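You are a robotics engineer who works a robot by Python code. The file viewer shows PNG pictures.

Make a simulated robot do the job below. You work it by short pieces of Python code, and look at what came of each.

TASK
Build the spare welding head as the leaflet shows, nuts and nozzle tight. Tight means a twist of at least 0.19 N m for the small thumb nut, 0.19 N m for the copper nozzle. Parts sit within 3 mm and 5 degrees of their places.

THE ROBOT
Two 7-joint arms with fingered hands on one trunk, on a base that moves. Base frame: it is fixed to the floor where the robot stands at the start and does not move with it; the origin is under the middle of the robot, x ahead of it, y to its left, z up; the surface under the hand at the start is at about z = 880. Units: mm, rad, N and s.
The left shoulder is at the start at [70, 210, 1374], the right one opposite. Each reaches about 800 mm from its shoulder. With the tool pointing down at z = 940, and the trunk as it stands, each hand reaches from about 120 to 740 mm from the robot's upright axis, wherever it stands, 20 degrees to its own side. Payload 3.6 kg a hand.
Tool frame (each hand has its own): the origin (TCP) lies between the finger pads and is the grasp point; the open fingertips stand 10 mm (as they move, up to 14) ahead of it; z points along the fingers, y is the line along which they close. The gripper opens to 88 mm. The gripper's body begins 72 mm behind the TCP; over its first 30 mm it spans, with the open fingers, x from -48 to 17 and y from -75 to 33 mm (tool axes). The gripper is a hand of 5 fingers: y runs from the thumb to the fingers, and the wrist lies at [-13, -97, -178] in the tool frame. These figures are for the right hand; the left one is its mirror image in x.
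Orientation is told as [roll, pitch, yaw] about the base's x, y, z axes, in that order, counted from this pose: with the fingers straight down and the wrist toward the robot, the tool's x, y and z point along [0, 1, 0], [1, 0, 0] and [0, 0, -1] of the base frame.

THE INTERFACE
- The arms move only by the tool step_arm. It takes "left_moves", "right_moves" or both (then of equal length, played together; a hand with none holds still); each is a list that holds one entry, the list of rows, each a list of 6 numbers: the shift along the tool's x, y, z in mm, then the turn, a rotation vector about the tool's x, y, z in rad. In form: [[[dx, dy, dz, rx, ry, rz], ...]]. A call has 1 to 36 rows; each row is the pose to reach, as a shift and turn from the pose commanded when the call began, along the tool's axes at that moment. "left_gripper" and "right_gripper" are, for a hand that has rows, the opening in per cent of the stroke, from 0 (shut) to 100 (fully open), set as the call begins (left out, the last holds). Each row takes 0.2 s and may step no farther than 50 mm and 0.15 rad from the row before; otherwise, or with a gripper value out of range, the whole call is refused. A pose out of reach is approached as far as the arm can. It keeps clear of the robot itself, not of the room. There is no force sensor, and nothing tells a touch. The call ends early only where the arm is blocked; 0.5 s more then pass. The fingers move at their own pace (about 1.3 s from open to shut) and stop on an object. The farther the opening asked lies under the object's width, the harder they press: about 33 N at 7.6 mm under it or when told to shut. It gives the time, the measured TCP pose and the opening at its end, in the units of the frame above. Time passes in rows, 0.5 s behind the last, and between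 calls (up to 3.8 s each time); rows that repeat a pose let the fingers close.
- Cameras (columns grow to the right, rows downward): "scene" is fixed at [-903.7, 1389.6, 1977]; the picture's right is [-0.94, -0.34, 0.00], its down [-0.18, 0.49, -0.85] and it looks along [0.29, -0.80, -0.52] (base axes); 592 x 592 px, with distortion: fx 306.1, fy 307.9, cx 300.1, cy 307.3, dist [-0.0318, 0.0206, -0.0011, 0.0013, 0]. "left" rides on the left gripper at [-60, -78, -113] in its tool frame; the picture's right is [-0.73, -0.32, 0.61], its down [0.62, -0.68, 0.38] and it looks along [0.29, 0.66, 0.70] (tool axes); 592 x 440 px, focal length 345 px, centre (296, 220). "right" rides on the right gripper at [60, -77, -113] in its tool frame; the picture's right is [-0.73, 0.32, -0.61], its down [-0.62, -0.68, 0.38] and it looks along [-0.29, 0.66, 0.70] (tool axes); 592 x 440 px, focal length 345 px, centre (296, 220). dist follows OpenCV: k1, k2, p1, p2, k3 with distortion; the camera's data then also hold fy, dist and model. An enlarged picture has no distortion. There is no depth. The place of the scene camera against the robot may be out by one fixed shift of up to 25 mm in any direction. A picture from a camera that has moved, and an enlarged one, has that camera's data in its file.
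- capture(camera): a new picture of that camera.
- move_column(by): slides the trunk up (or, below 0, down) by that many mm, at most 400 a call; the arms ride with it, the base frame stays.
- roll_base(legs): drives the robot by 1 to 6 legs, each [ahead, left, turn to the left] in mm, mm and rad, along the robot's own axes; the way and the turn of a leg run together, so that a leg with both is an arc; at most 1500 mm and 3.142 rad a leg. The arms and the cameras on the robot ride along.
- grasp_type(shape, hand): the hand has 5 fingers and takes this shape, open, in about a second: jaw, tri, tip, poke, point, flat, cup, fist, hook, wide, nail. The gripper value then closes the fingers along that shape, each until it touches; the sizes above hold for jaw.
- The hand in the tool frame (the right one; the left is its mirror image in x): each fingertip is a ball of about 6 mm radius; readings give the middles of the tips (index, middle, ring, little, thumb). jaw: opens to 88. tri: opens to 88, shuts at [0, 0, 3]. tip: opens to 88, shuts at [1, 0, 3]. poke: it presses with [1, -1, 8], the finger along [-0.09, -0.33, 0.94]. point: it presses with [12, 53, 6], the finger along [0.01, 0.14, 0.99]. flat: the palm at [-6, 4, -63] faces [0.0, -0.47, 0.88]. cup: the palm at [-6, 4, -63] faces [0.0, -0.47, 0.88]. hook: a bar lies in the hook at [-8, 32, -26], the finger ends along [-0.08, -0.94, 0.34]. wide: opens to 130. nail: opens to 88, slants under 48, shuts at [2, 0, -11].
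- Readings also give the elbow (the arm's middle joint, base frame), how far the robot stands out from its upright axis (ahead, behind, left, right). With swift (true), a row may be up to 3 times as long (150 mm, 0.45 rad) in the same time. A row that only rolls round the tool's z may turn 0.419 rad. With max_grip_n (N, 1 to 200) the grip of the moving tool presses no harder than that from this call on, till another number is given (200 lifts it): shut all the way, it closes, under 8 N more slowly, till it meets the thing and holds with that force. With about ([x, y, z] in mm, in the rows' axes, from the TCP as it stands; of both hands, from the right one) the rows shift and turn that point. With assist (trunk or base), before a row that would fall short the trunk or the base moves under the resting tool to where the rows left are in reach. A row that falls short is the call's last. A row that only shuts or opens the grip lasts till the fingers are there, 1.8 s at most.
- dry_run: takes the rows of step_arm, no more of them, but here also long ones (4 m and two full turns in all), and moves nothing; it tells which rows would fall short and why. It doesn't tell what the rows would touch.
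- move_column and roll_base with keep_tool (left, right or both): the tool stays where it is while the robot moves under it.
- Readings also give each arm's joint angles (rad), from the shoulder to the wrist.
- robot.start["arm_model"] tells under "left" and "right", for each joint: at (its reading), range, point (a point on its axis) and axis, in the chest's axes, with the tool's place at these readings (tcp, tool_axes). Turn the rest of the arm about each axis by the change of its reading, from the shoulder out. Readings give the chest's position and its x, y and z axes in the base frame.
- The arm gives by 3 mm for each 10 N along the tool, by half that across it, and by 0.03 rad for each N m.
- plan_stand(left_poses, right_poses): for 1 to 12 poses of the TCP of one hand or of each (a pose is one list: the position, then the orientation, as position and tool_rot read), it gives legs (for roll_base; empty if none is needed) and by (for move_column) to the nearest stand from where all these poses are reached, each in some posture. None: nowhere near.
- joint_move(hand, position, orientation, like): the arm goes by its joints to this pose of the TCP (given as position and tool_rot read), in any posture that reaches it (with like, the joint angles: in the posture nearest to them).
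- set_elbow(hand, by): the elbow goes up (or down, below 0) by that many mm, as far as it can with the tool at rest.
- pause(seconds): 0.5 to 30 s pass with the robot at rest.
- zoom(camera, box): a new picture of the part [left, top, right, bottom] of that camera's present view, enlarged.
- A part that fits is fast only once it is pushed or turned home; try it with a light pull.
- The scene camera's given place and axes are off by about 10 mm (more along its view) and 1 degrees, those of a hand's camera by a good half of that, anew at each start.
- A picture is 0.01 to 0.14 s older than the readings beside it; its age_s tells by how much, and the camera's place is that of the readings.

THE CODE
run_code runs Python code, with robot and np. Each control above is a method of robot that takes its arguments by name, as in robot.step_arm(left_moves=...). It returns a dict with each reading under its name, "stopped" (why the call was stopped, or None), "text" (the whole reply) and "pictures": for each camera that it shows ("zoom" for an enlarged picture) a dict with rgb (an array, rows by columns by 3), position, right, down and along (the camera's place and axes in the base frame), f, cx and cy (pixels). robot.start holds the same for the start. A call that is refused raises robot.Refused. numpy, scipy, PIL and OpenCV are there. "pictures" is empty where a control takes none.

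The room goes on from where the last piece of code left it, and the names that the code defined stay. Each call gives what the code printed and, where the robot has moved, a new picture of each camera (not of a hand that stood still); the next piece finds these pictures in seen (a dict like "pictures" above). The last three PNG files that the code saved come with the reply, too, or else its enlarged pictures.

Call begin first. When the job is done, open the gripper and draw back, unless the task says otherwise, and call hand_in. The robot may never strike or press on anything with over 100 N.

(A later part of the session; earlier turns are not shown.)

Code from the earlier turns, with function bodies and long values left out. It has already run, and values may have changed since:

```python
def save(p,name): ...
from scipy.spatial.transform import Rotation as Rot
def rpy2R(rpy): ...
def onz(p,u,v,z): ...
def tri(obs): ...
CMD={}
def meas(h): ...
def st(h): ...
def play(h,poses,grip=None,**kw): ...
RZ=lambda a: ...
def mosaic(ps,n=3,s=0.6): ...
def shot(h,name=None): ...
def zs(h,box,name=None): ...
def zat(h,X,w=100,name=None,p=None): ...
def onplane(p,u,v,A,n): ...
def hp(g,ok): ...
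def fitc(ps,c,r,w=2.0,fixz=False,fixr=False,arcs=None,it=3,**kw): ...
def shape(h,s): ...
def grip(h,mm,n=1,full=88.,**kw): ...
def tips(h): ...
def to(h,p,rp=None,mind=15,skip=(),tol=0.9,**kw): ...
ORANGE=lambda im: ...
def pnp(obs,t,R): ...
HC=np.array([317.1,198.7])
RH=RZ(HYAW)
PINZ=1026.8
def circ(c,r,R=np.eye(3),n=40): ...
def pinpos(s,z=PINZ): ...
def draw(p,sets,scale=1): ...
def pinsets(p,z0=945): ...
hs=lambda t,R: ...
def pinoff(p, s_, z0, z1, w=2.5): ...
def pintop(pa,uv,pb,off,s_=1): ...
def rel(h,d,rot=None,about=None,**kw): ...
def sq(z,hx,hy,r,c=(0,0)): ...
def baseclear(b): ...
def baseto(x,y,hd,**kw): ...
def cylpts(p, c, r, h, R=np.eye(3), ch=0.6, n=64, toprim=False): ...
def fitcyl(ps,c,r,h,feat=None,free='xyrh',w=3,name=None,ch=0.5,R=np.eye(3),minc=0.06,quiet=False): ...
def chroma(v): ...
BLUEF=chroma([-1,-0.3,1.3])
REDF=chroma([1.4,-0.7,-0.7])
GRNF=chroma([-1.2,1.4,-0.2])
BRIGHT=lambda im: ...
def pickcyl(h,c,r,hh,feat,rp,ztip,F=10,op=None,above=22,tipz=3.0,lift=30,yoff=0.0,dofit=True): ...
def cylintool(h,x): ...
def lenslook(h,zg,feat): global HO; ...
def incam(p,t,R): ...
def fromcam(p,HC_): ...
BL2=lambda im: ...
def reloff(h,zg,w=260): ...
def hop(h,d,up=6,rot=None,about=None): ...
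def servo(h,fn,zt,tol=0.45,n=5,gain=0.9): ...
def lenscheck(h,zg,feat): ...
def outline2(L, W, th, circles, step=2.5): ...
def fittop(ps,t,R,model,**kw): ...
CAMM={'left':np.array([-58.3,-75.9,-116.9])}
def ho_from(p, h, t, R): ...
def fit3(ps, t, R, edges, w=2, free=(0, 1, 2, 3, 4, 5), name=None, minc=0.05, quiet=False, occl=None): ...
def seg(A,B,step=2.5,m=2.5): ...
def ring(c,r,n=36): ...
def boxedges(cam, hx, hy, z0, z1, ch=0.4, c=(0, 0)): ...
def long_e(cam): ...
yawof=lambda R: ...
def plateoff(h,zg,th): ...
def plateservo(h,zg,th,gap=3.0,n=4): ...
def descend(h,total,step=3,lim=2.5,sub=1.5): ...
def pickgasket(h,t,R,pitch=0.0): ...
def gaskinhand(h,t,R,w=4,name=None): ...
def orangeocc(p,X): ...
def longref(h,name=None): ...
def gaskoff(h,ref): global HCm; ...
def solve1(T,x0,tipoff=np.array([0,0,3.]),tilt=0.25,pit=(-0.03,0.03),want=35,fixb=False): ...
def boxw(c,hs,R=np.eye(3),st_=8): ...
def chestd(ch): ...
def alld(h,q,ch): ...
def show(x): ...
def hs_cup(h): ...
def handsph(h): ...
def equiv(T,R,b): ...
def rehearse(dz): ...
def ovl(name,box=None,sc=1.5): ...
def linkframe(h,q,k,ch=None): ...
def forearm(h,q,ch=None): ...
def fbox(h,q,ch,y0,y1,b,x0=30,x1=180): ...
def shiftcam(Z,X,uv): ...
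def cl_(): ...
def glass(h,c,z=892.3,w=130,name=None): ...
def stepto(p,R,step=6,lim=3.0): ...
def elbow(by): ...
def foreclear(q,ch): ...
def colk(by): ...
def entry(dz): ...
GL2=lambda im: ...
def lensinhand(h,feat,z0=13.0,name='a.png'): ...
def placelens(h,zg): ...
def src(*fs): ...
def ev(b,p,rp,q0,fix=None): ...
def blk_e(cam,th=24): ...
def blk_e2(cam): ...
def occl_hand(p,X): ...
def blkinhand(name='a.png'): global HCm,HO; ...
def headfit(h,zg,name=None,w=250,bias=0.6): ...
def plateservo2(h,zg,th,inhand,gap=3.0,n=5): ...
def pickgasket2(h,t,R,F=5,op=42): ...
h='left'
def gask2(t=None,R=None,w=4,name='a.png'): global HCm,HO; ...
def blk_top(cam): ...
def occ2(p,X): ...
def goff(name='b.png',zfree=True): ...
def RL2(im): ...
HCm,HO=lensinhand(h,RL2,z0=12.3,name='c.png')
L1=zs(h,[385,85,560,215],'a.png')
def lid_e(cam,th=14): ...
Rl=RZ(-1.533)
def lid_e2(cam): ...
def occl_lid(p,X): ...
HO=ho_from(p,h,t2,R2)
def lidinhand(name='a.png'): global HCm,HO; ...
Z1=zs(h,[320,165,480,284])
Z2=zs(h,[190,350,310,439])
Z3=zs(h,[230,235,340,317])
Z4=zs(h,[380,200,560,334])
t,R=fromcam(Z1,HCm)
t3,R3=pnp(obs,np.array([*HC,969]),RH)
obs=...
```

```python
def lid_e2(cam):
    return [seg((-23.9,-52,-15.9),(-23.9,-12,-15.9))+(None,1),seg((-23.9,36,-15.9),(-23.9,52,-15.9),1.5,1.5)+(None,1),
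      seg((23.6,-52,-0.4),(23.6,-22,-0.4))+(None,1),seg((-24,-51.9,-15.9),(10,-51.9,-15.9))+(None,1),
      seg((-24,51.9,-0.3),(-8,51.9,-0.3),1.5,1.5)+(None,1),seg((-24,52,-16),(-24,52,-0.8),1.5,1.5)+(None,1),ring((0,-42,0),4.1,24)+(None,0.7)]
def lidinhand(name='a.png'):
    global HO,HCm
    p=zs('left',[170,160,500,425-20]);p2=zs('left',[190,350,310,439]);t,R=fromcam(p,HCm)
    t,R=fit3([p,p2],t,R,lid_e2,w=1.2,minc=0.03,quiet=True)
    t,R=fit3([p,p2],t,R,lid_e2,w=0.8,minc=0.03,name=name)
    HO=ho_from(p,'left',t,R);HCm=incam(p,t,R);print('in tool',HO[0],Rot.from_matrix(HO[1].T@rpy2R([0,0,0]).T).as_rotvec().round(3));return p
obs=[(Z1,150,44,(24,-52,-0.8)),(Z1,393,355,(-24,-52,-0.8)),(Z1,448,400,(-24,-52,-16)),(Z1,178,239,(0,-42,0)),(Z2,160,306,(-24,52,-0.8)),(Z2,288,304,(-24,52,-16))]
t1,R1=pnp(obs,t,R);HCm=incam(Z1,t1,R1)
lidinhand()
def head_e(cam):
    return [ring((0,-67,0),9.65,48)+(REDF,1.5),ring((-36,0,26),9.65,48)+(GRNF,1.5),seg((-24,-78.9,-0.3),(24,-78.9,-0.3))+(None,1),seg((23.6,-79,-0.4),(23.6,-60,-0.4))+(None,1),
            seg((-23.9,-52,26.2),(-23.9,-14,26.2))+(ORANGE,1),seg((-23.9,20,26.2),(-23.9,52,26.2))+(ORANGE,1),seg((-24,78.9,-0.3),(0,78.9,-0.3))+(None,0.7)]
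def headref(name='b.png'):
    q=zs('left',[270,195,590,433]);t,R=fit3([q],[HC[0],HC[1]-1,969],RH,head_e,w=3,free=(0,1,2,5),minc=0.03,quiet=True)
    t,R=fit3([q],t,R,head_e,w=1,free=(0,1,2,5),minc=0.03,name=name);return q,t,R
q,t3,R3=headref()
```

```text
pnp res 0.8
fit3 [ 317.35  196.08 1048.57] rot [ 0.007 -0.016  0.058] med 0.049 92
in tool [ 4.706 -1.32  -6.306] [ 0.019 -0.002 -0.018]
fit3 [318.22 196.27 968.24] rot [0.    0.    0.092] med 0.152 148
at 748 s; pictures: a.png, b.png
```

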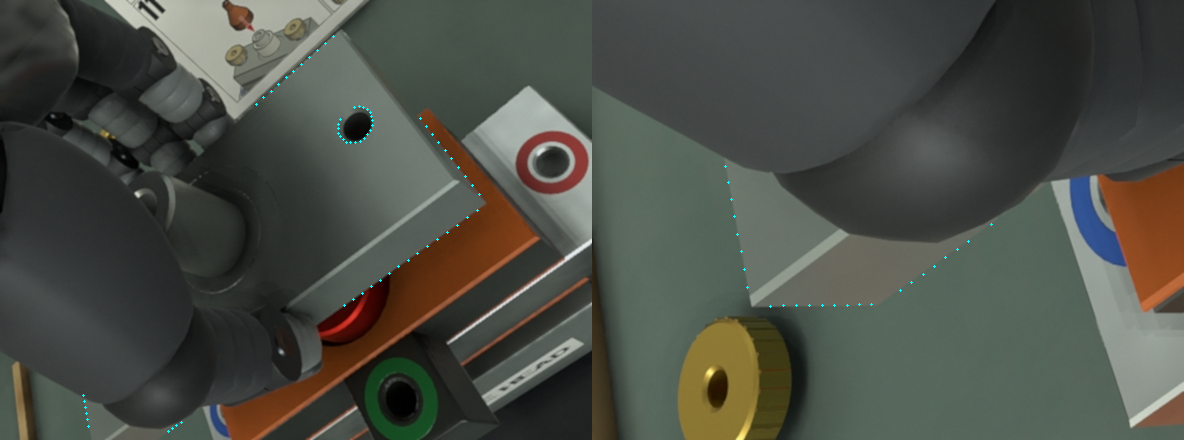

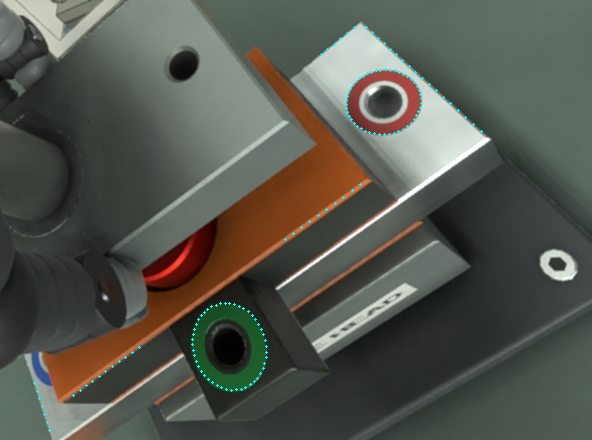

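```python
def lidoff():
    lidinhand();q,tr,Rr=headref();t,R=fromcam(q,HCm);tb=t-R[:,2]*16
    e=Rot.from_matrix(RZ(0.081)@R.T).as_rotvec();d=tb-tr;d[2]-=PINZ-969
    print('off',d.round(2),'rot',e.round(3));return d,e,tb
for i in range(5):
    d,e,tb=lidoff()
    if np.linalg.norm(d[:2])+42*abs(e[2])<0.8 and np.abs(e[:2]).max()<0.02:
        ok=descend(h,d[2]+6,step=3,lim=2.0,sub=1);lidoff();break
    hop(h,[-0.85*d[0],-0.85*d[1],3-d[2]],up=3,rot=e*0.8,about=tb)
```

```text
fit3 [ 316.78  195.98 1049.61] rot [-0.005 -0.044  0.051] med 0.048 94
in tool [ 4.652 -1.88  -7.352] [ 0.03   0.026 -0.012]
fit3 [318.24 196.3  968.71] rot [0.    0.    0.089] med 0.174 149
off [-0.75 -0.36  7.11] rot [0.002 0.044 0.03 ]
fit3 [ 317.84  197.81 1044.53] rot [0.009 0.017 0.078] med 0.048 94
in tool [ 3.824 -1.118 -6.265] [ 0.026  0.006 -0.012]
fit3 [317.41 197.4  967.93] rot [0.    0.    0.091] med 0.172 150
off [0.14 0.53 2.81] rot [-0.007 -0.018  0.003]
 z 1035.5 err [-3.  -2.   0.6] drot [0.001 0.002 0.001] open 34.6
 z 1033.7 err [-2.  -1.8  1.8] drot [ 0.001  0.002 -0.001] open 34.6
 z 1030.0 err [-1.3 -1.8  0.9] drot [ 0.001  0.002 -0.001] open 34.6
fit3 [ 317.73  196.2  1037.09] rot [0.016 0.013 0.087] med 0.04 95
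in tool [ 3.499 -1.233 -6.39 ] [ 0.017  0.008 -0.023]
fit3 [317.72 196.79 969.42] rot [0.   0.   0.09] med 0.16 147
off [-0.22 -0.36 -6.12] rot [-0.015 -0.014 -0.006]
at 753 s; pictures: scene, left, a.png, b.png
```

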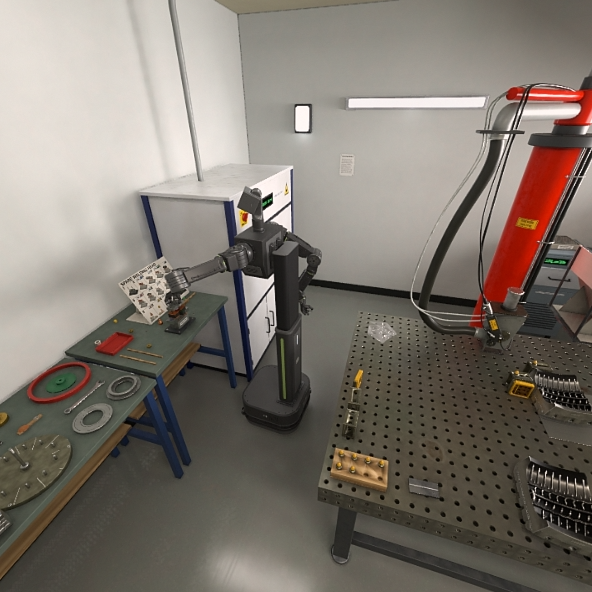

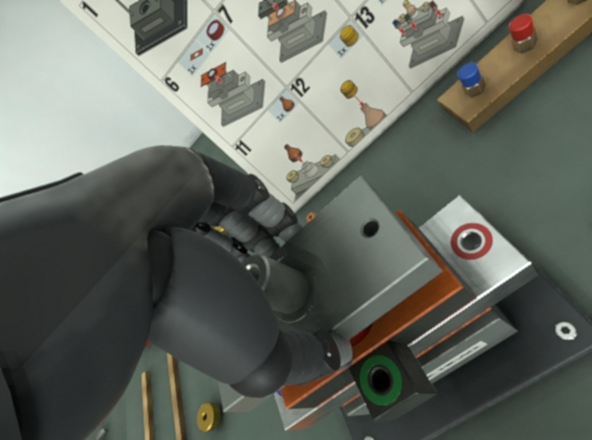

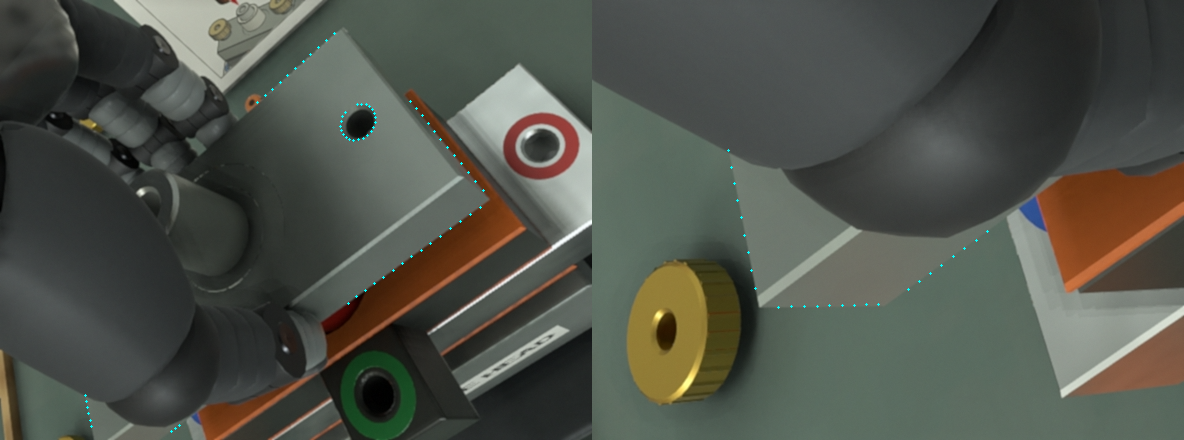

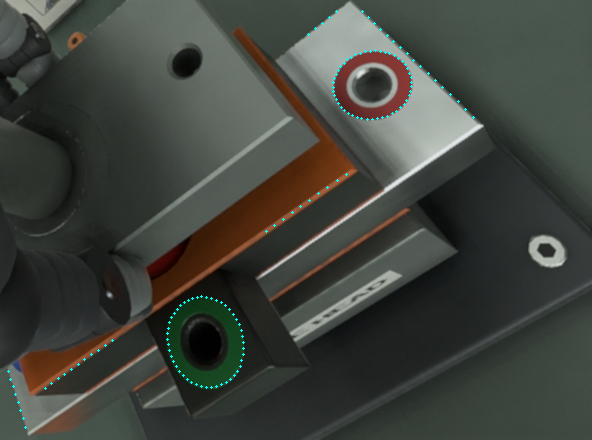

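```python
ok=descend(h,16,step=4,lim=2.5,sub=2)
if ok: ok=descend(h,12,step=2,lim=2.2,sub=1)
p=lidinhand();print(fromcam(p,HCm)[0])
zs(h,[320,200,500,334],'b.png');
```

```text
z 1025.0 err [-1.9 -0.9 -0.1] drot [ 0.001  0.002 -0.001] open 34.6
 z 1021.5 err [-2.3 -0.4  0.4] drot [-0.     0.001 -0.001] open 34.6
 z 1018.1 err [-1.9 -1.   1. ] drot [ 0.001  0.002 -0.001] open 34.6
 z 1014.4 err [-2.2 -2.2  1.3] drot [-0.    -0.001 -0.002] open 34.6
 z 1012.7 err [-2.3 -1.2  1.6] drot [-0.    -0.001 -0.002] open 34.6
 z 1009.4 err [-1.2 -1.8  0.3] drot [-0.     0.     0.001] open 34.6
 z 1007.5 err [-1.9 -0.9  0.4] drot [ 0.     0.004 -0.003] open 34.6
 z 1009.8 err [-0.1 -2.8  4.7] drot [-0.001 -0.009 -0.007] open 26.0
resist
fit3 [ 315.9   195.08 1018.46] rot [-0.039 -0.138  0.073] med 0.071 53
in tool [ 3.266 -3.806 -8.925] [ 0.068  0.15  -0.014]
[ 315.903  195.08  1018.458]
at 761 s; pictures: scene, left, a.png, b.png
```

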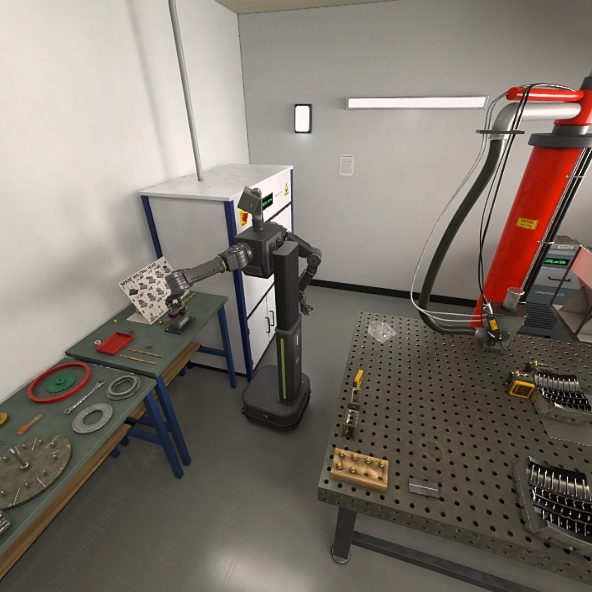

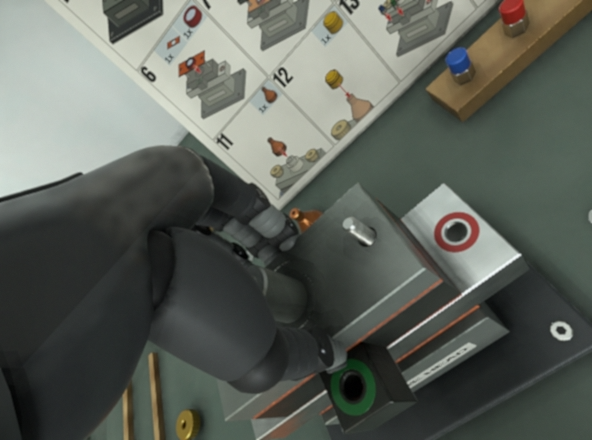

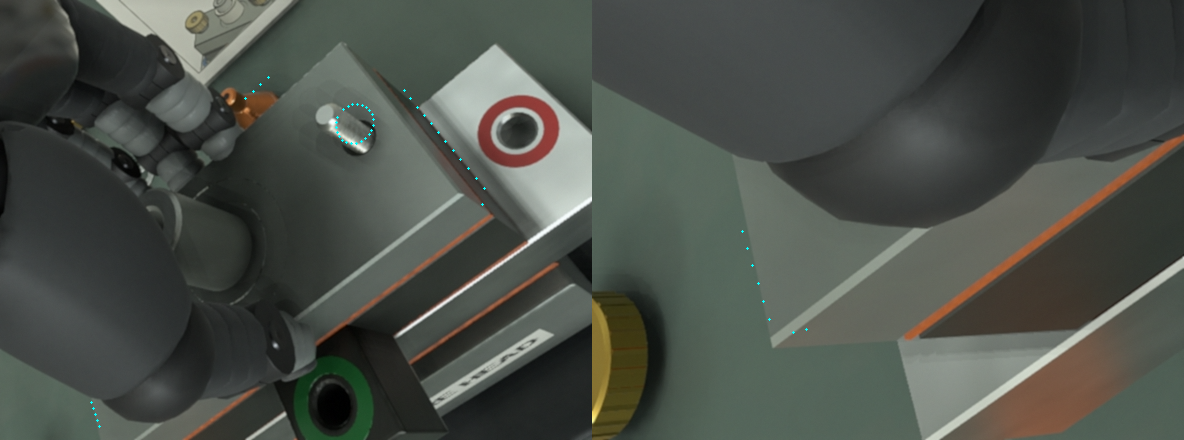

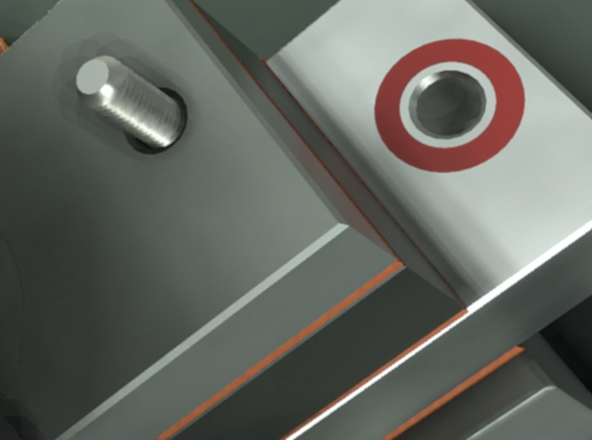

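```python
rel(h,[0,0,4],step=2,grip=70/0.88,max_grip_n=200)
grip(h,70,n=2)
rel(h,[0,0,30],step=8)
rel(h,[0,0,45],step=20)
def lid_e3(cam): return boxedges(cam,24,52,-16,0,ch=0.6)+[ring((0,-42,0),4.1,24)+(None,0.7),ring((0,42,0),4.1,24)+(None,0.7)]
to(h,[320,195,1090],[0,0,-0.5],mind=None,tol=None)
p=zat(h,[*HC,1010],300)
tl_,Rl_=fit3([p],[*HC,1013],RH,lid_e3,w=2.5,minc=0.03,name='a.png',free=(0,1,2,5))
tb_,Rb_=fit3([p],[*HC,995],RH,lambda c:[ring((-36,0,0),9.65,48)+(GRNF,1.5),ring((0,-67,-26),9.65,48)+(REDF,1.5),ring((0,67,-26),9.65,48)+(BLUEF,1.5)],w=2.5,minc=0.03,free=(0,1,2,5))
print(fitc([p],[*tl_[:2],1037],8.6,w=1.5,fixz=True))
```

```text
left t 770.0 pos [ 317.9  195.4 1089.7] rpy [-0.001, 0.003, -0.499] open 70.1 err [-2.1  0.4 -0.3] q [1.6, 1.218, -1.948, 1.957, 1.182, -0.632, 0.421]
fit3 [ 314.8   198.02 1017.91] rot [0.    0.    0.089] med 0.125 144
fit3 [317.86 197.54 995.14] rot [0.    0.    0.085] med 0.21 88
(array([ 315.928,  197.516, 1037.   ,    7.305]), 0.096, [43])
at 770 s; pictures: scene, left, a.png
```

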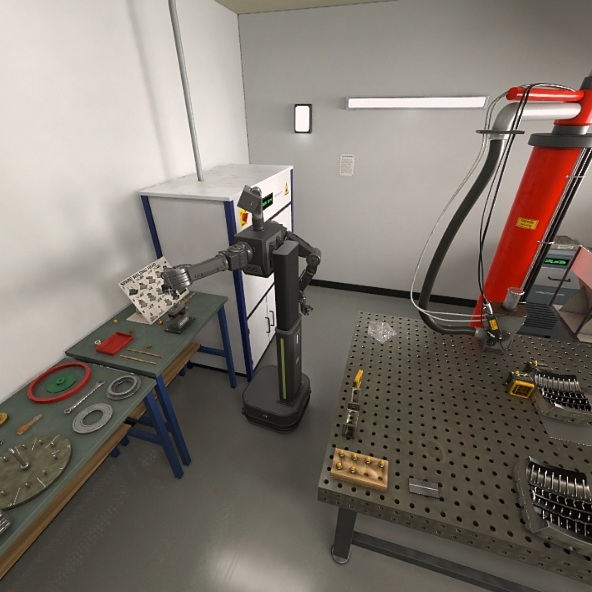

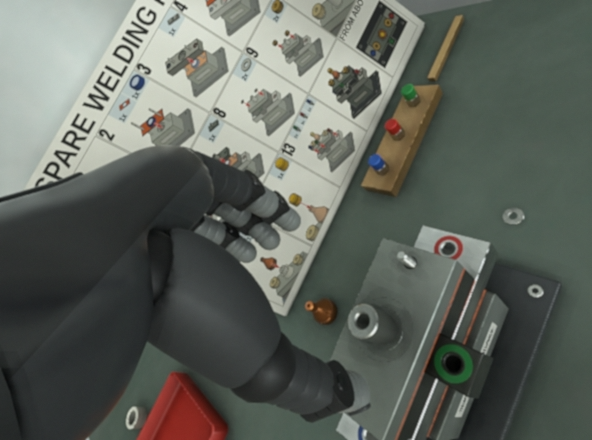

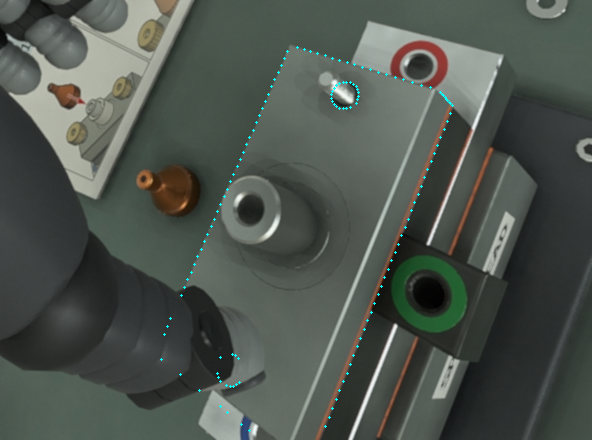

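```python
V1=zs(h,[330,225,510,359])
to(h,[335,215,1090],[0,0,0.1],mind=None,tol=None)
V2=zat(h,np.r_[HC-[0,15],1020],180)
shape(h,'nail');grip(h,26,n=1)
save(mosaic([V1,V2],2,1),'a.png')
print(handsph('left').round())
```

```text
left t 771.4 pos [ 334.6  214.8 1090.7] rpy [0.003, 0.005, 0.102] open 70.1 err [-0.4 -0.2  0.7] q [1.504, 1.164, -1.834, 2.009, 0.77, -0.993, 1.246]
[[  -7.   30.    2.    7.]
 [   7.   30.    2.    7.]
 [  36.   20.  -25.   11.]
 [  -0.  -30.    1.    7.]
 [  -5.   42.  -35.   12.]
 [  36.   30.  -50.   12.]
 [  -0.  -42.  -40.   14.]
 [  -0.   20.  -70.   18.]
 [  30.   20.  -70.   18.]
 [  15.  -20.  -85.   32.]
 [  15.  -50.  -90.   30.]
 [ -63.  -84. -125.   22.]
 [ -35.  -70. -125.   14.]
 [  13.  -65. -135.   35.]
 [  13.  -97. -178.   46.]]
at 774 s; pictures: scene, left, a.png
```

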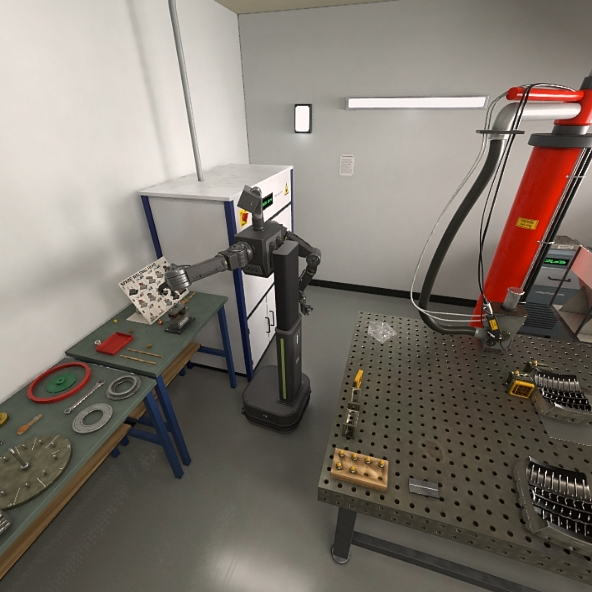

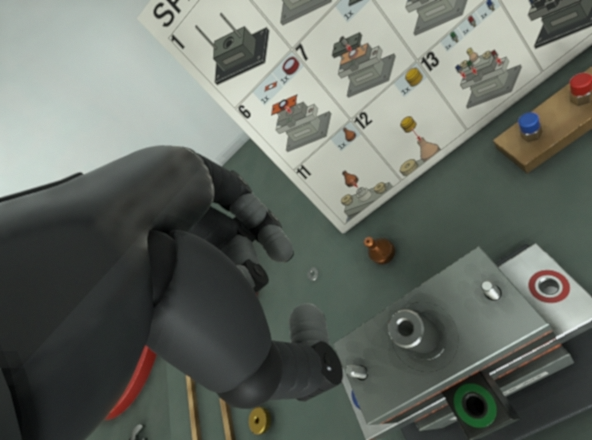

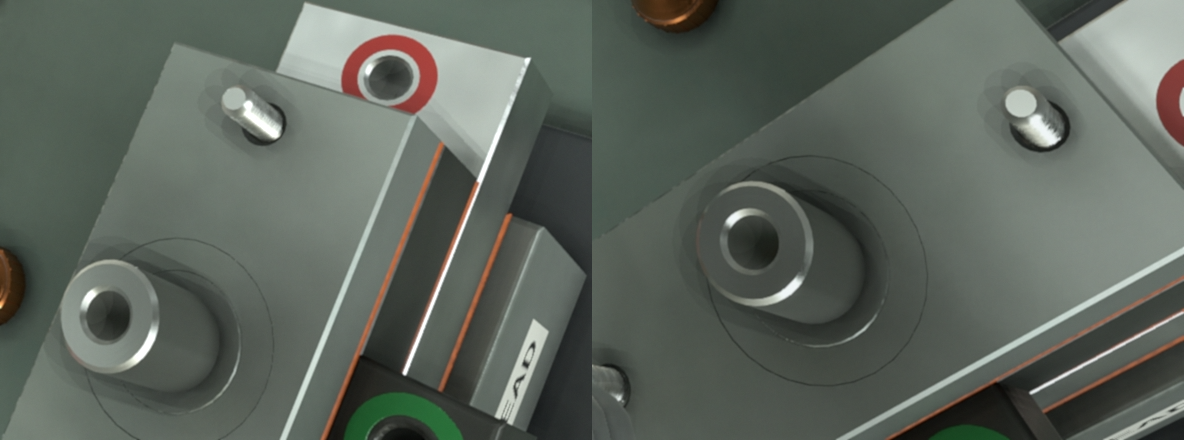

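```python
for nm,o in dict(pin=[(V1,234,99),(V2,429,103)],hole=[(V1,264,123),(V2,447,127)],sp=[(V1,106,314),(V2,159,240)]).items(): print(nm,*tri(o))
print(fitc([V1,V2],tri([(V1,106,314),(V2,159,240)])[0],8.2,w=0.8))
print(fitc([V1,V2],[317,198,1013],18.1,w=1.5))
WA2=np.array([323.0,66.5,881.5])
to(h,[325,50,1080],[0,0,0.079],tol=None)
RW=rpy2R([0.07,0,0.079]);print(RW@[48,0,-80])
to(h,[325,45,930],RW,mind=None,tol=None,step=20)
def washer(c,z=881.5,w=70,name='a.png'):
    p=zat(h,[c[0],c[1],z],w);x,m,n=fitc([p],[c[0],c[1],z],8.05,w=3,fixz=True,fixr=True);x,m,n=fitc([p],x[:3],8.05,w=1,fixz=True)
    x2,m2,n2=fitc([p],x[:3],3.4,w=0.8,fixz=True)
    print('washer',x.round(2),m,x2.round(2),m2);save(draw(p,[(circ(x[:3],x[3]),(255,0,0)),(circ(x2[:3],x2[3]),(255,0,0))]),name);return (x[:3]+x2[:3])/2
c=washer(WA2)
```

```text
pin [ 320.618  154.937 1027.914] [0.55 0.55]
hole [ 320.159  155.193 1015.195] [0.44 0.44]
sp [ 317.433  196.756 1038.053] [0.52 0.52]
(array([ 317.733,  197.231, 1037.385,    8.98 ]), 0.073, [71, 44])
(array([ 316.769,  196.323, 1013.557,   18.122]), 0.058, [40, 65])
left t 776.1 pos [ 323.7   48.3 1079.9] rpy [0.0, 0.003, 0.08] open 26.2 err [-1.3 -1.7 -0.1] q [1.449, 0.717, -1.81, 2.026, 0.677, -1.29, 1.602]
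[-3.337 42.155 83.161]
left t 778.2 pos [322.8  42.9 930.1] rpy [0.07, 0.002, 0.076] open 26.2 err [-2.2 -2.1  0.1] q [1.189, 0.534, -1.948, 1.691, 0.4, -1.145, 1.724]
washer [321.92  65.49 881.5    7.92] 0.048 [321.96  65.53 881.5    3.4 ] 0.047
at 778 s; pictures: scene, left, a.png
```

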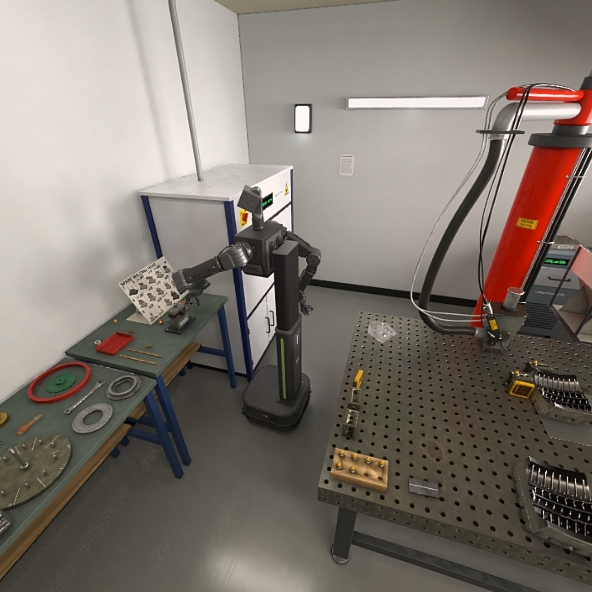

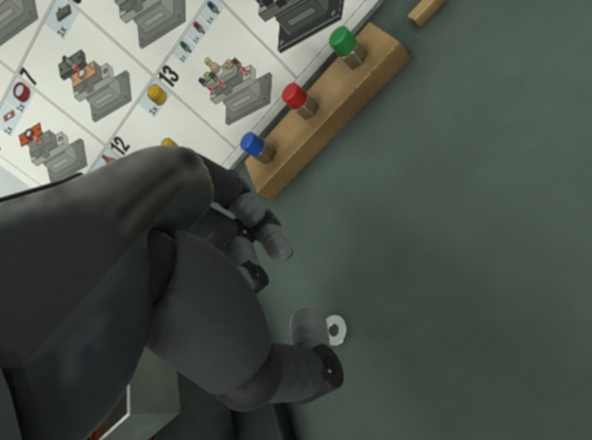

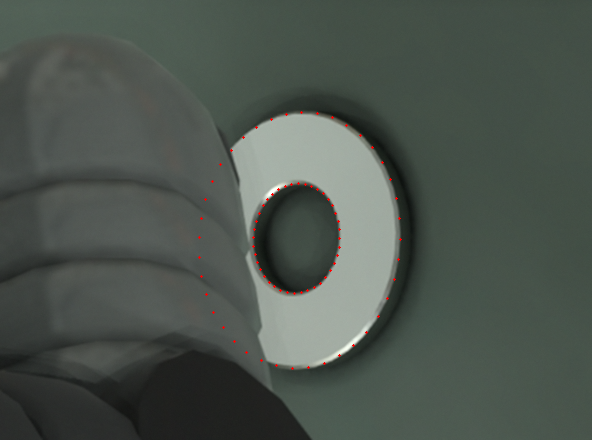

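```python
T=tips(h);print(T[[0,4]])
mid=np.array([-1.3,-0.7,-5.0])   # middle of the nail ends, tool frame
def nailP(c,R,z): 
    P=np.array(c,float)-R@mid;P[2]=z;return P
to(h,[322,52,888],RW,mind=None,tol=None,step=12)
to(h,nailP(c,RW,886),RW,mind=None,step=4)
c=washer(c,w=90)
p=shot(h);print('nail mid',p['tcp']+p['R']@mid,'cam-based',c-(p['position']-p['R']@CAMM[h]+p['R']@mid))
```

```text
[[ -2.   18.3 -10.9]
 [ -2.5 -19.7 -11.2]]
left t 779.5 pos [320.5  51.1 888.5] rpy [0.072, 0.002, 0.076] open 26.2 err [-1.5 -0.9  0.5] q [1.098, 0.506, -1.953, 1.574, 0.325, -1.072, 1.747]
left t 781.2 pos [323.   67.4 886.4] rpy [0.07, 0.002, 0.076] open 26.2 err [0.493 0.192 0.4  ] q [1.114, 0.538, -1.981, 1.573, 0.319, -1.031, 1.758]
washer [321.89  65.47 881.5    8.04] 0.003 [321.9   65.46 881.5    3.39] 0.001
nail mid [322.437  65.706 891.298] cam-based [-0.564  1.571 -8.822]
at 781 s; pictures: scene, left, a.png
```

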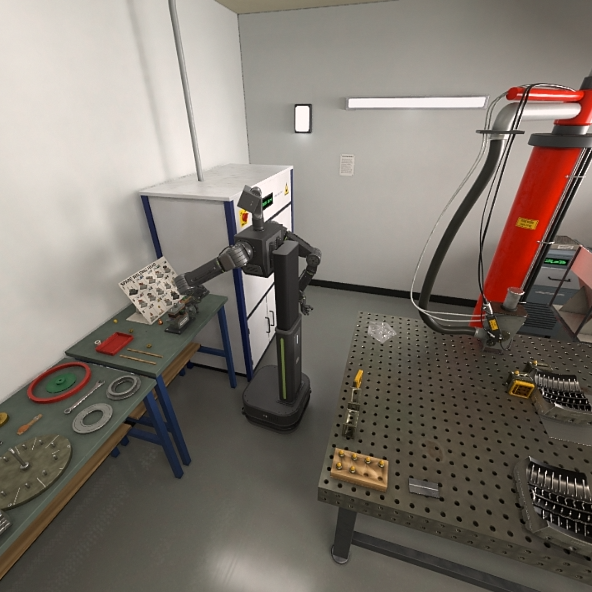

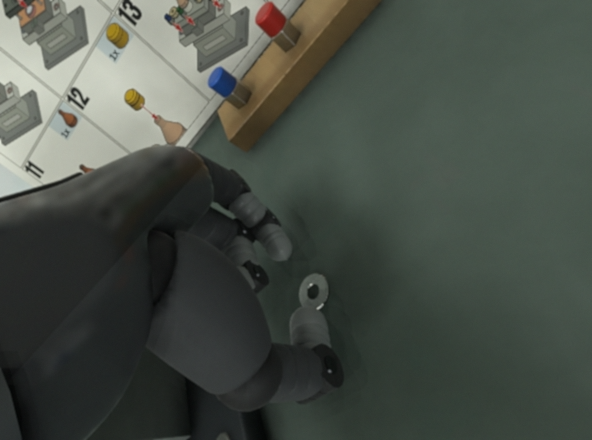

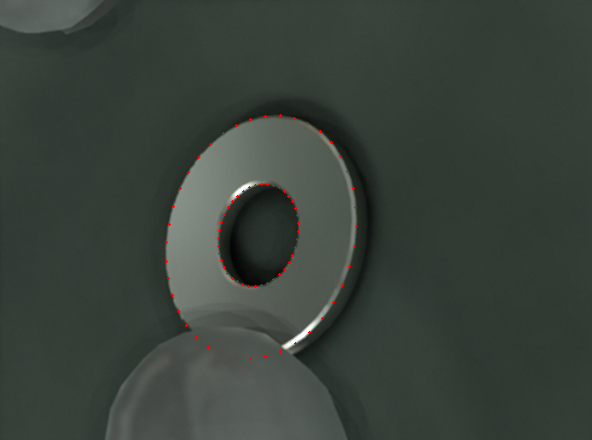

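```python
def nailoff(c):
    p=zat(h,c,90);x,m,n=fitc([p],c,8.03,w=3,fixz=True,fixr=True);x2,m2,n2=fitc([p],x[:3],3.4,w=0.8,fixz=True)
    d=(x[:3]+x2[:3])/2-(p['position']-p['R']@CAMM[h]+p['R']@mid);print('nailoff',d.round(2),m,m2);return d
mid=np.array([-2.0,-0.7,-5.0])
rel(h,[-0.4,1.8,-6],step=3);st(h)
d=nailoff(c)
rel(h,[0,0,-6],step=3);st(h)
if meas(h)[0][2]-CMD[h][0][2]<1.5: rel(h,[0,0,-1.5]);st(h)
d=nailoff(c)
play(h,[CMD[h]]*4,grip=0,max_grip_n=5); st(h)
rel(h,[0,-2,10],step=4);rel(h,[0,-12,16],step=8);st(h)
zs(h,[250,230,350,304],'a.png');
```

```text
left t 782.1 pos [323.6  69.  879.6] rpy [0.07, 0.002, 0.076] open 26.2 err [ 1.493 -0.008 -0.4  ] q [1.101, 0.536, -1.979, 1.555, 0.311, -1.019, 1.759]
nailoff [-0.95 -0.47 -3.07] 0.004 0.002
left t 782.8 pos [322.6  68.4 875.4] rpy [0.07, 0.001, 0.078] open 26.4 err [ 0.493 -0.608  1.4  ] q [1.089, 0.529, -1.977, 1.538, 0.3, -1.011, 1.763]
left t 783.6 pos [323.7  68.9 875.6] rpy [0.068, -0.004, 0.08] open 26.0 err [ 1.593 -0.108  3.1  ] q [1.087, 0.529, -1.976, 1.536, 0.297, -1.009, 1.763]
nailoff [-1.33 -0.71  1.9 ] 0.046 0.004
left t 785.3 pos [323.4  69.9 874.4] rpy [0.068, -0.002, 0.081] open 10.7 err [1.293 0.892 1.9  ] q [1.087, 0.529, -1.976, 1.534, 0.298, -1.007, 1.763]
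left t 787.6 pos [322.1  54.5 898.5] rpy [0.07, 0.002, 0.078] open 8.4 err [-0.007 -0.508  0.   ] q [1.121, 0.529, -1.953, 1.606, 0.339, -1.077, 1.737]
at 788 s; pictures: scene, left, a.png
```

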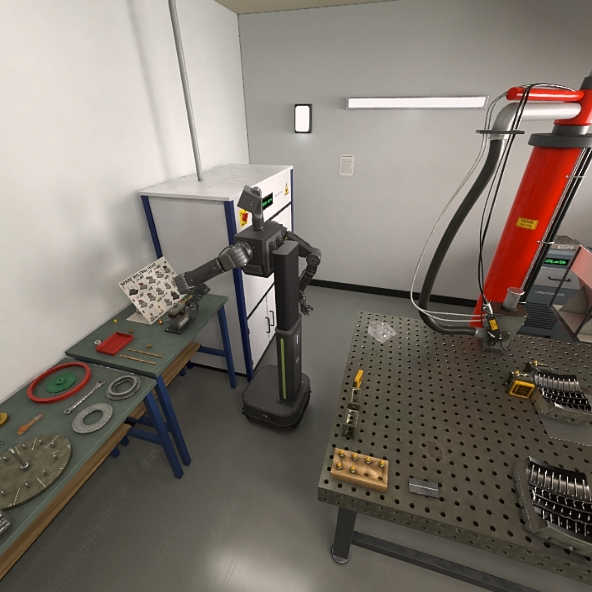

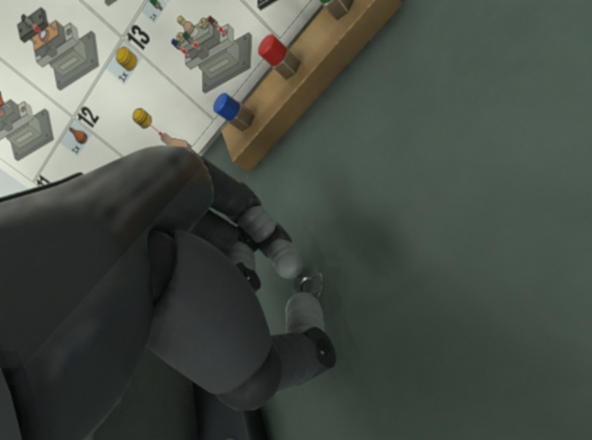

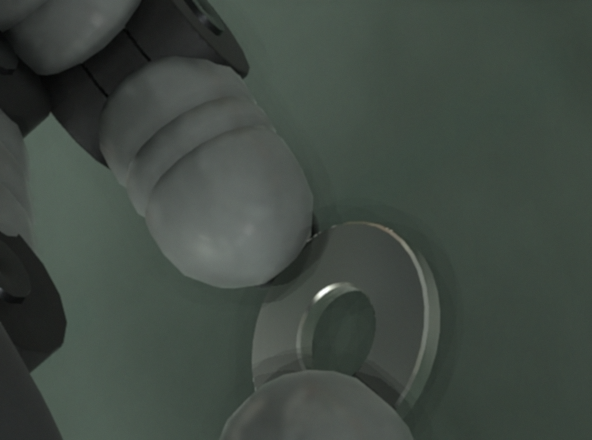

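```python
def wash_e(cam):
    return [ring((0,0,0),7.85,48)+(None,1),ring((0,0,0),3.5,30)+(None,1)]
def wfit(t=None,R=None,w=1.5,name='a.png',box=[270,250,350,310]):
    global HO,HCm
    p=zs(h,box)
    if t is None: t,R=fromcam(p,HCm)
    T=tips(h);Pc=p['position']-p['R']@CAMM[h]
    def occ(p,X):
        o=np.zeros(len(X),bool)
        for k in (0,4):
            C=Pc+p['R']@T[k];d=X-p['position'];L=np.linalg.norm(d,axis=1);d=d/L[:,None];s=(C-p['position'])@d.T
            o|=(np.linalg.norm(p['position']+d*s[:,None]-C,axis=1)<6.8)&(s<L)
        return o
    t,R=fit3([p],t,R,wash_e,w=w,free=(0,1,2,3,4),minc=0.03,occl=occ,quiet=True)
    t,R=fit3([p],t,R,wash_e,w=0.6,free=(0,1,2,3,4),minc=0.03,occl=occ,name=name)
    HO=ho_from(p,h,t,R);HCm=incam(p,t,R);print('in tool',HO[0].round(2),'normal',HO[1][:,2].round(3));return p,t,R
p=zs(h,[250,230,350,304]);Pc=p['position']-p['R']@CAMM[h]
t=onplane(p,336,330,Pc+p['R']@[0,0,-8],p['R'][:,2]);print((t-Pc)@p['R'])
p,t,R=wfit(t,Rot.from_rotvec([0.2,0,0]).as_matrix())
print(tips(h)[[0,4]])
```

```text
[-4.729 -4.019 -8.   ]
fit3 [310.38  42.22 918.15] rot [-0.119  0.113 -0.014] med 0.088 59
in tool [-10.07 -12.86 -20.15] normal [ 0.176  0.12  -0.977]
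[[ -3.5   8.3  -9.8]
 [ -2.3 -12.7 -10.9]]
at 788 s; pictures: a.png
```

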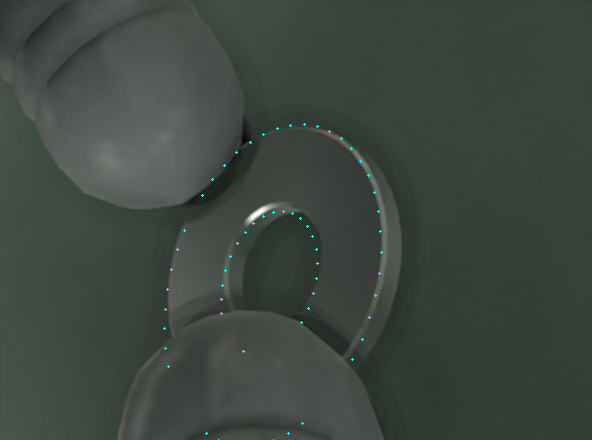

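```python
def sil_e(cam,ro,ri,th,n=48):
    a=np.linspace(0,2*np.pi,n,endpoint=False);N=np.c_[np.cos(a),np.sin(a),0*a];T3=np.c_[-N[:,1],N[:,0],0*a]
    f=(N@cam-ro)/np.linalg.norm(cam[:2]);k=np.abs(f)>0.15
    Po=N*ro;Po[:,2]=np.where(f>0,-th+0.1,-0.1)
    Pi=N*ri;Pi[:,2]=np.where(f>0,-0.1,-th+0.1);k2=np.abs(f)>0.35
    return [(Po[k],T3[k],None,1),(Pi[k2][::2],T3[k2][::2],None,1)]
def tipocc(p,idx=(0,4),r=6.7):
    T=tips(h);Pc=p['position']-p['R']@CAMM[h]
    def occ(p,X):
        o=np.zeros(len(X),bool)
        for k in idx:
            for off in (0,3,6,9,12):
                C=Pc+p['R']@(T[k]+[0,np.sign(T[k][1])*off*0.7,-off*0.7]);d=X-p['position'];L=np.linalg.norm(d,axis=1);d=d/L[:,None];s=(C-p['position'])@d.T
                o|=(np.linalg.norm(p['position']+d*s[:,None]-C,axis=1)<r)&(s<L+3)
        return o
    return occ
def wfit(tt=None,w=1.0,name='a.png',box=[270,250,350,310]):
    global HO,HCm
    p=zs(h,box);Pc=p['position']-p['R']@CAMM[h];T=tips(h);ym=(T[0,1]+T[4,1])/2
    t,R=fromcam(p,HCm) if tt is None else (Pc+p['R']@tt,p['R']@np.diag([1,-1,-1.]))
    for ww in (w,0.5):
        # camera-aligned axes so that depth can be pinned
        t,R=fit3([p],t,R,lambda c:sil_e(c,8,3.35,1.6),w=ww,free=(0,1,3,4),minc=0.03,occl=tipocc(p),quiet=True,name=name)
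        d=t-p['position'];s=(ym-((t-Pc)@p['R'])[1])/(d@p['R'])[1];t=t+d*s*0.7
    HO=ho_from(p,h,t,R);HCm=incam(p,t,R);print('in tool',HO[0].round(2),'normal',HO[1][:,2].round(3),'world normal',R[:,2].round(3),'ym',ym);return p,t,R
p,t,R=wfit(np.array([-3.8,-2.8,-6.2]),w=1.3)
```

```text
in tool [-3.19 -2.27 -5.05] normal [ 0.073  0.027 -0.997] world normal [0.029 0.006 1.   ] ym -2.1999999999999993
at 788 s; pictures: a.png
```

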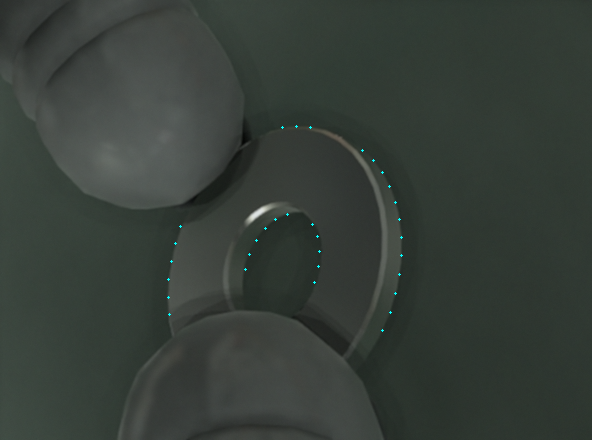

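```python
PINZ=1027.2
def wset(p,t,R,zt=-6.2):
    global HO,HCm
    Pc=p['position']-p['R']@CAMM[h];d=t-p['position'];s=(zt-((t-Pc)@p['R'])[2])/(d@p['R'])[2];t=t+d*s
    HO=ho_from(p,h,t,R);HCm=incam(p,t,R);print('set',HO[0].round(2));return t
t=wset(p,t,R)
PINS={-1:np.array([320.6,155.6,PINZ]),1:np.array([314.0,239.4,PINZ])}
to(h,[322,50,1050],mind=None,step=15,tol=None)
Pt=PINS[-1]+[0,0,1.6+14]-RW@HO[0]
to(h,[Pt[0],Pt[1],1050],mind=None,step=15,tol=None)
to(h,Pt,mind=None,step=8,tol=None)
p,t,R=wfit();t=wset(p,t,R)
z=zs(h,[280,250,390,332]);save(draw(z,[(circ(PINS[-1],2.1,n=20),(255,0,255)),(circ(t,3.4,n=20),(0,255,255))]),'b.png')
```

```text
set [-3.76 -3.03 -6.2 ]
left t 790.3 pos [ 322.9   49.7 1050.5] rpy [0.07, 0.001, 0.078] open 8.2 err [ 0.9 -0.3  0.5] q [1.461, 0.649, -1.923, 1.972, 0.632, -1.286, 1.656]
left t 792.5 pos [ 322.7  161.4 1050.4] rpy [0.068, 0.001, 0.078] open 7.7 err [-0.592  1.394  0.4  ] q [1.525, 0.97, -2.0, 2.028, 0.613, -1.082, 1.489]
left t 793.5 pos [ 322.5  161.  1035.7] rpy [0.07, 0.003, 0.077] open 7.6 err [-0.792  0.994 -1.178] q [1.491, 0.955, -2.002, 2.004, 0.581, -1.066, 1.506]
in tool [-2.88 -2.99 -5.72] normal [ 0.039 -0.052 -0.998] world normal [-0.047 -0.034  0.998] ym -2.9499999999999993
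set [-3.12 -3.3  -6.2 ]
at 794 s; pictures: scene, left, a.png, b.png
```

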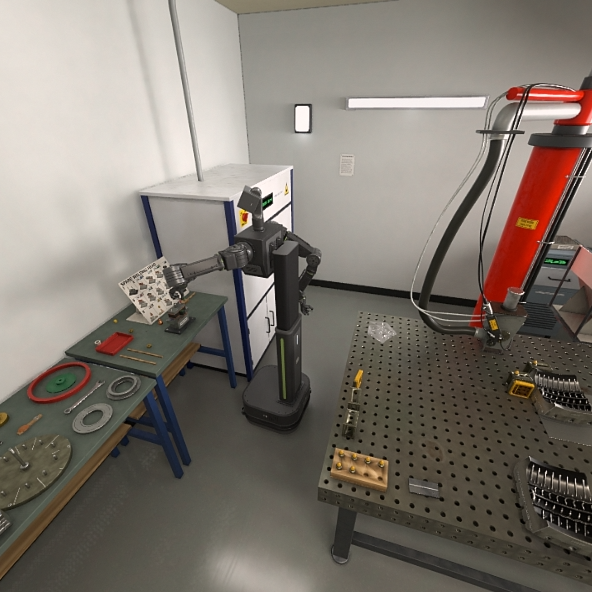

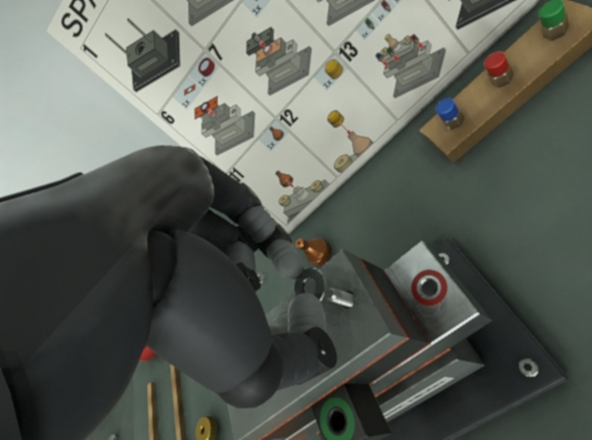

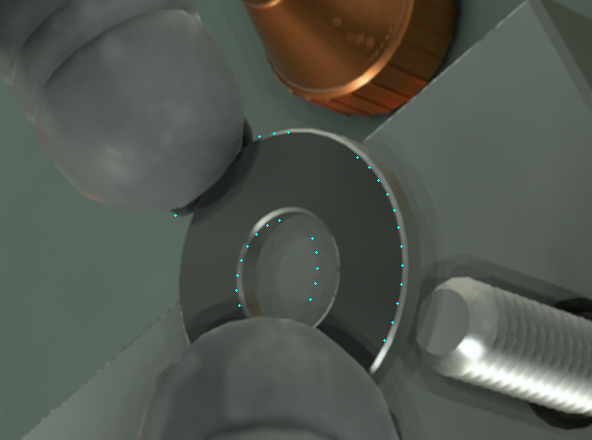

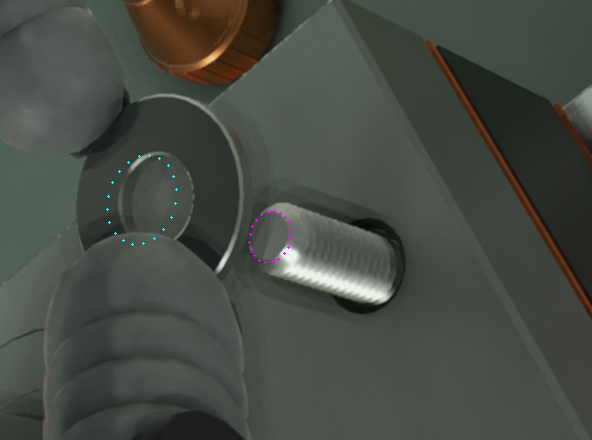

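```python
def wtop(p,uv,zt=-6.2,name='a.png'):
    global HO,HCm
    Pc=p['position']-p['R']@CAMM[h];t=onplane(p,*uv,Pc+p['R']@[0,0,zt],p['R'][:,2])
    t,R=fit3([p],t,np.eye(3),lambda c:[ring((0,0,0),3.5,30)+(None,1),ring((0,0,0),7.9,48)+(None,0.7)],w=0.5,free=(0,1,3,4),minc=0.03,occl=tipocc(p),name=name)
    HO=ho_from(p,h,t,R);HCm=incam(p,t,R);print('in tool',HO[0].round(2));return t,R
p=zs(h,[270,250,350,310]);t,R=wtop(p,(289,272))
pin=onz(z,270,237,PINZ);print('pin',pin,'d',t-pin)
d=t-pin
rel(h,[-d[0],-d[1],-(d[2]-1.6-1.5)],step=3);st(h)
p=zs(h,[270,250,350,310]);t,R=fromcam(p,HCm);print(t-PINS[-1])
save(draw(p,[(circ(PINS[-1],2.1,n=20),(255,0,255)),(circ(t,3.4,n=20),(0,255,255)),(circ(np.r_[t[:2],PINZ],2.1,n=20),(255,255,0))]),'b.png')
```

```text
fit3 [ 319.17  154.34 1044.24] rot [-0.026 -0.083  0.001] med 0.055 48
in tool [-4.19 -4.14 -6.19]
pin [ 320.595  155.624 1027.2  ] d [-1.426 -1.282 17.044]
left t 794.9 pos [ 324.3  161.8 1022.3] rpy [0.07, 0.003, 0.077] open 7.6 err [-0.418  0.511 -0.634] q [1.457, 0.942, -2.004, 1.97, 0.552, -1.045, 1.518]
[1.089 1.055 2.369]
at 795 s; pictures: scene, left, a.png, b.png
```

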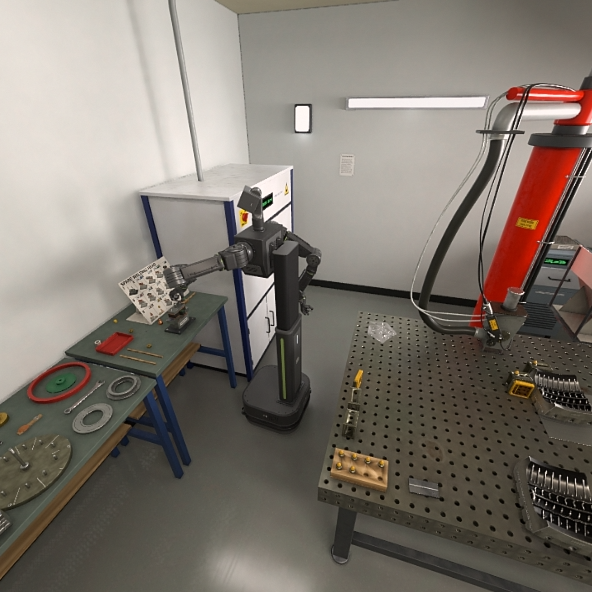

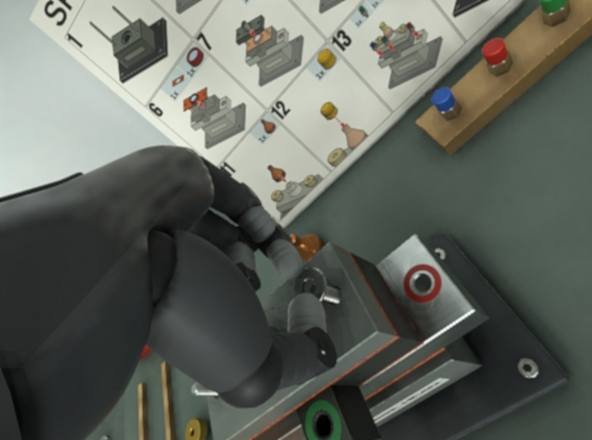

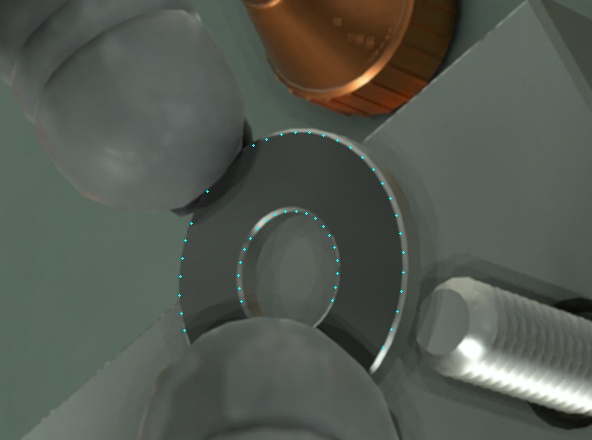

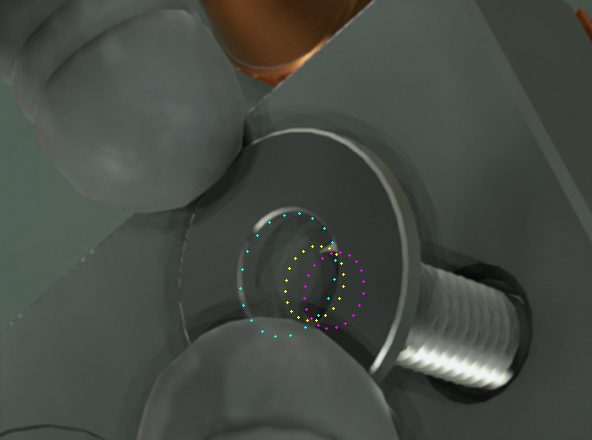

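```python
hop(h,[-1.3,-1.2,0],up=2);st(h)
p=zs(h,[270,250,350,310]);t,R=fromcam(p,HCm);print(t-PINS[-1])
save(draw(p,[(circ(t,3.4,n=20),(0,255,255)),(circ(np.r_[t[:2],PINZ],2.1,n=20),(255,255,0))]),'a.png')
```

```text
left t 796.0 pos [ 323.1  161.3 1022.9] rpy [0.07, 0.003, 0.077] open 7.0 err [-0.318  1.211 -0.034] q [1.454, 0.942, -2.0, 1.977, 0.546, -1.051, 1.524]
[ 0.209 -1.293  0.983]
at 796 s; pictures: scene, a.png
```

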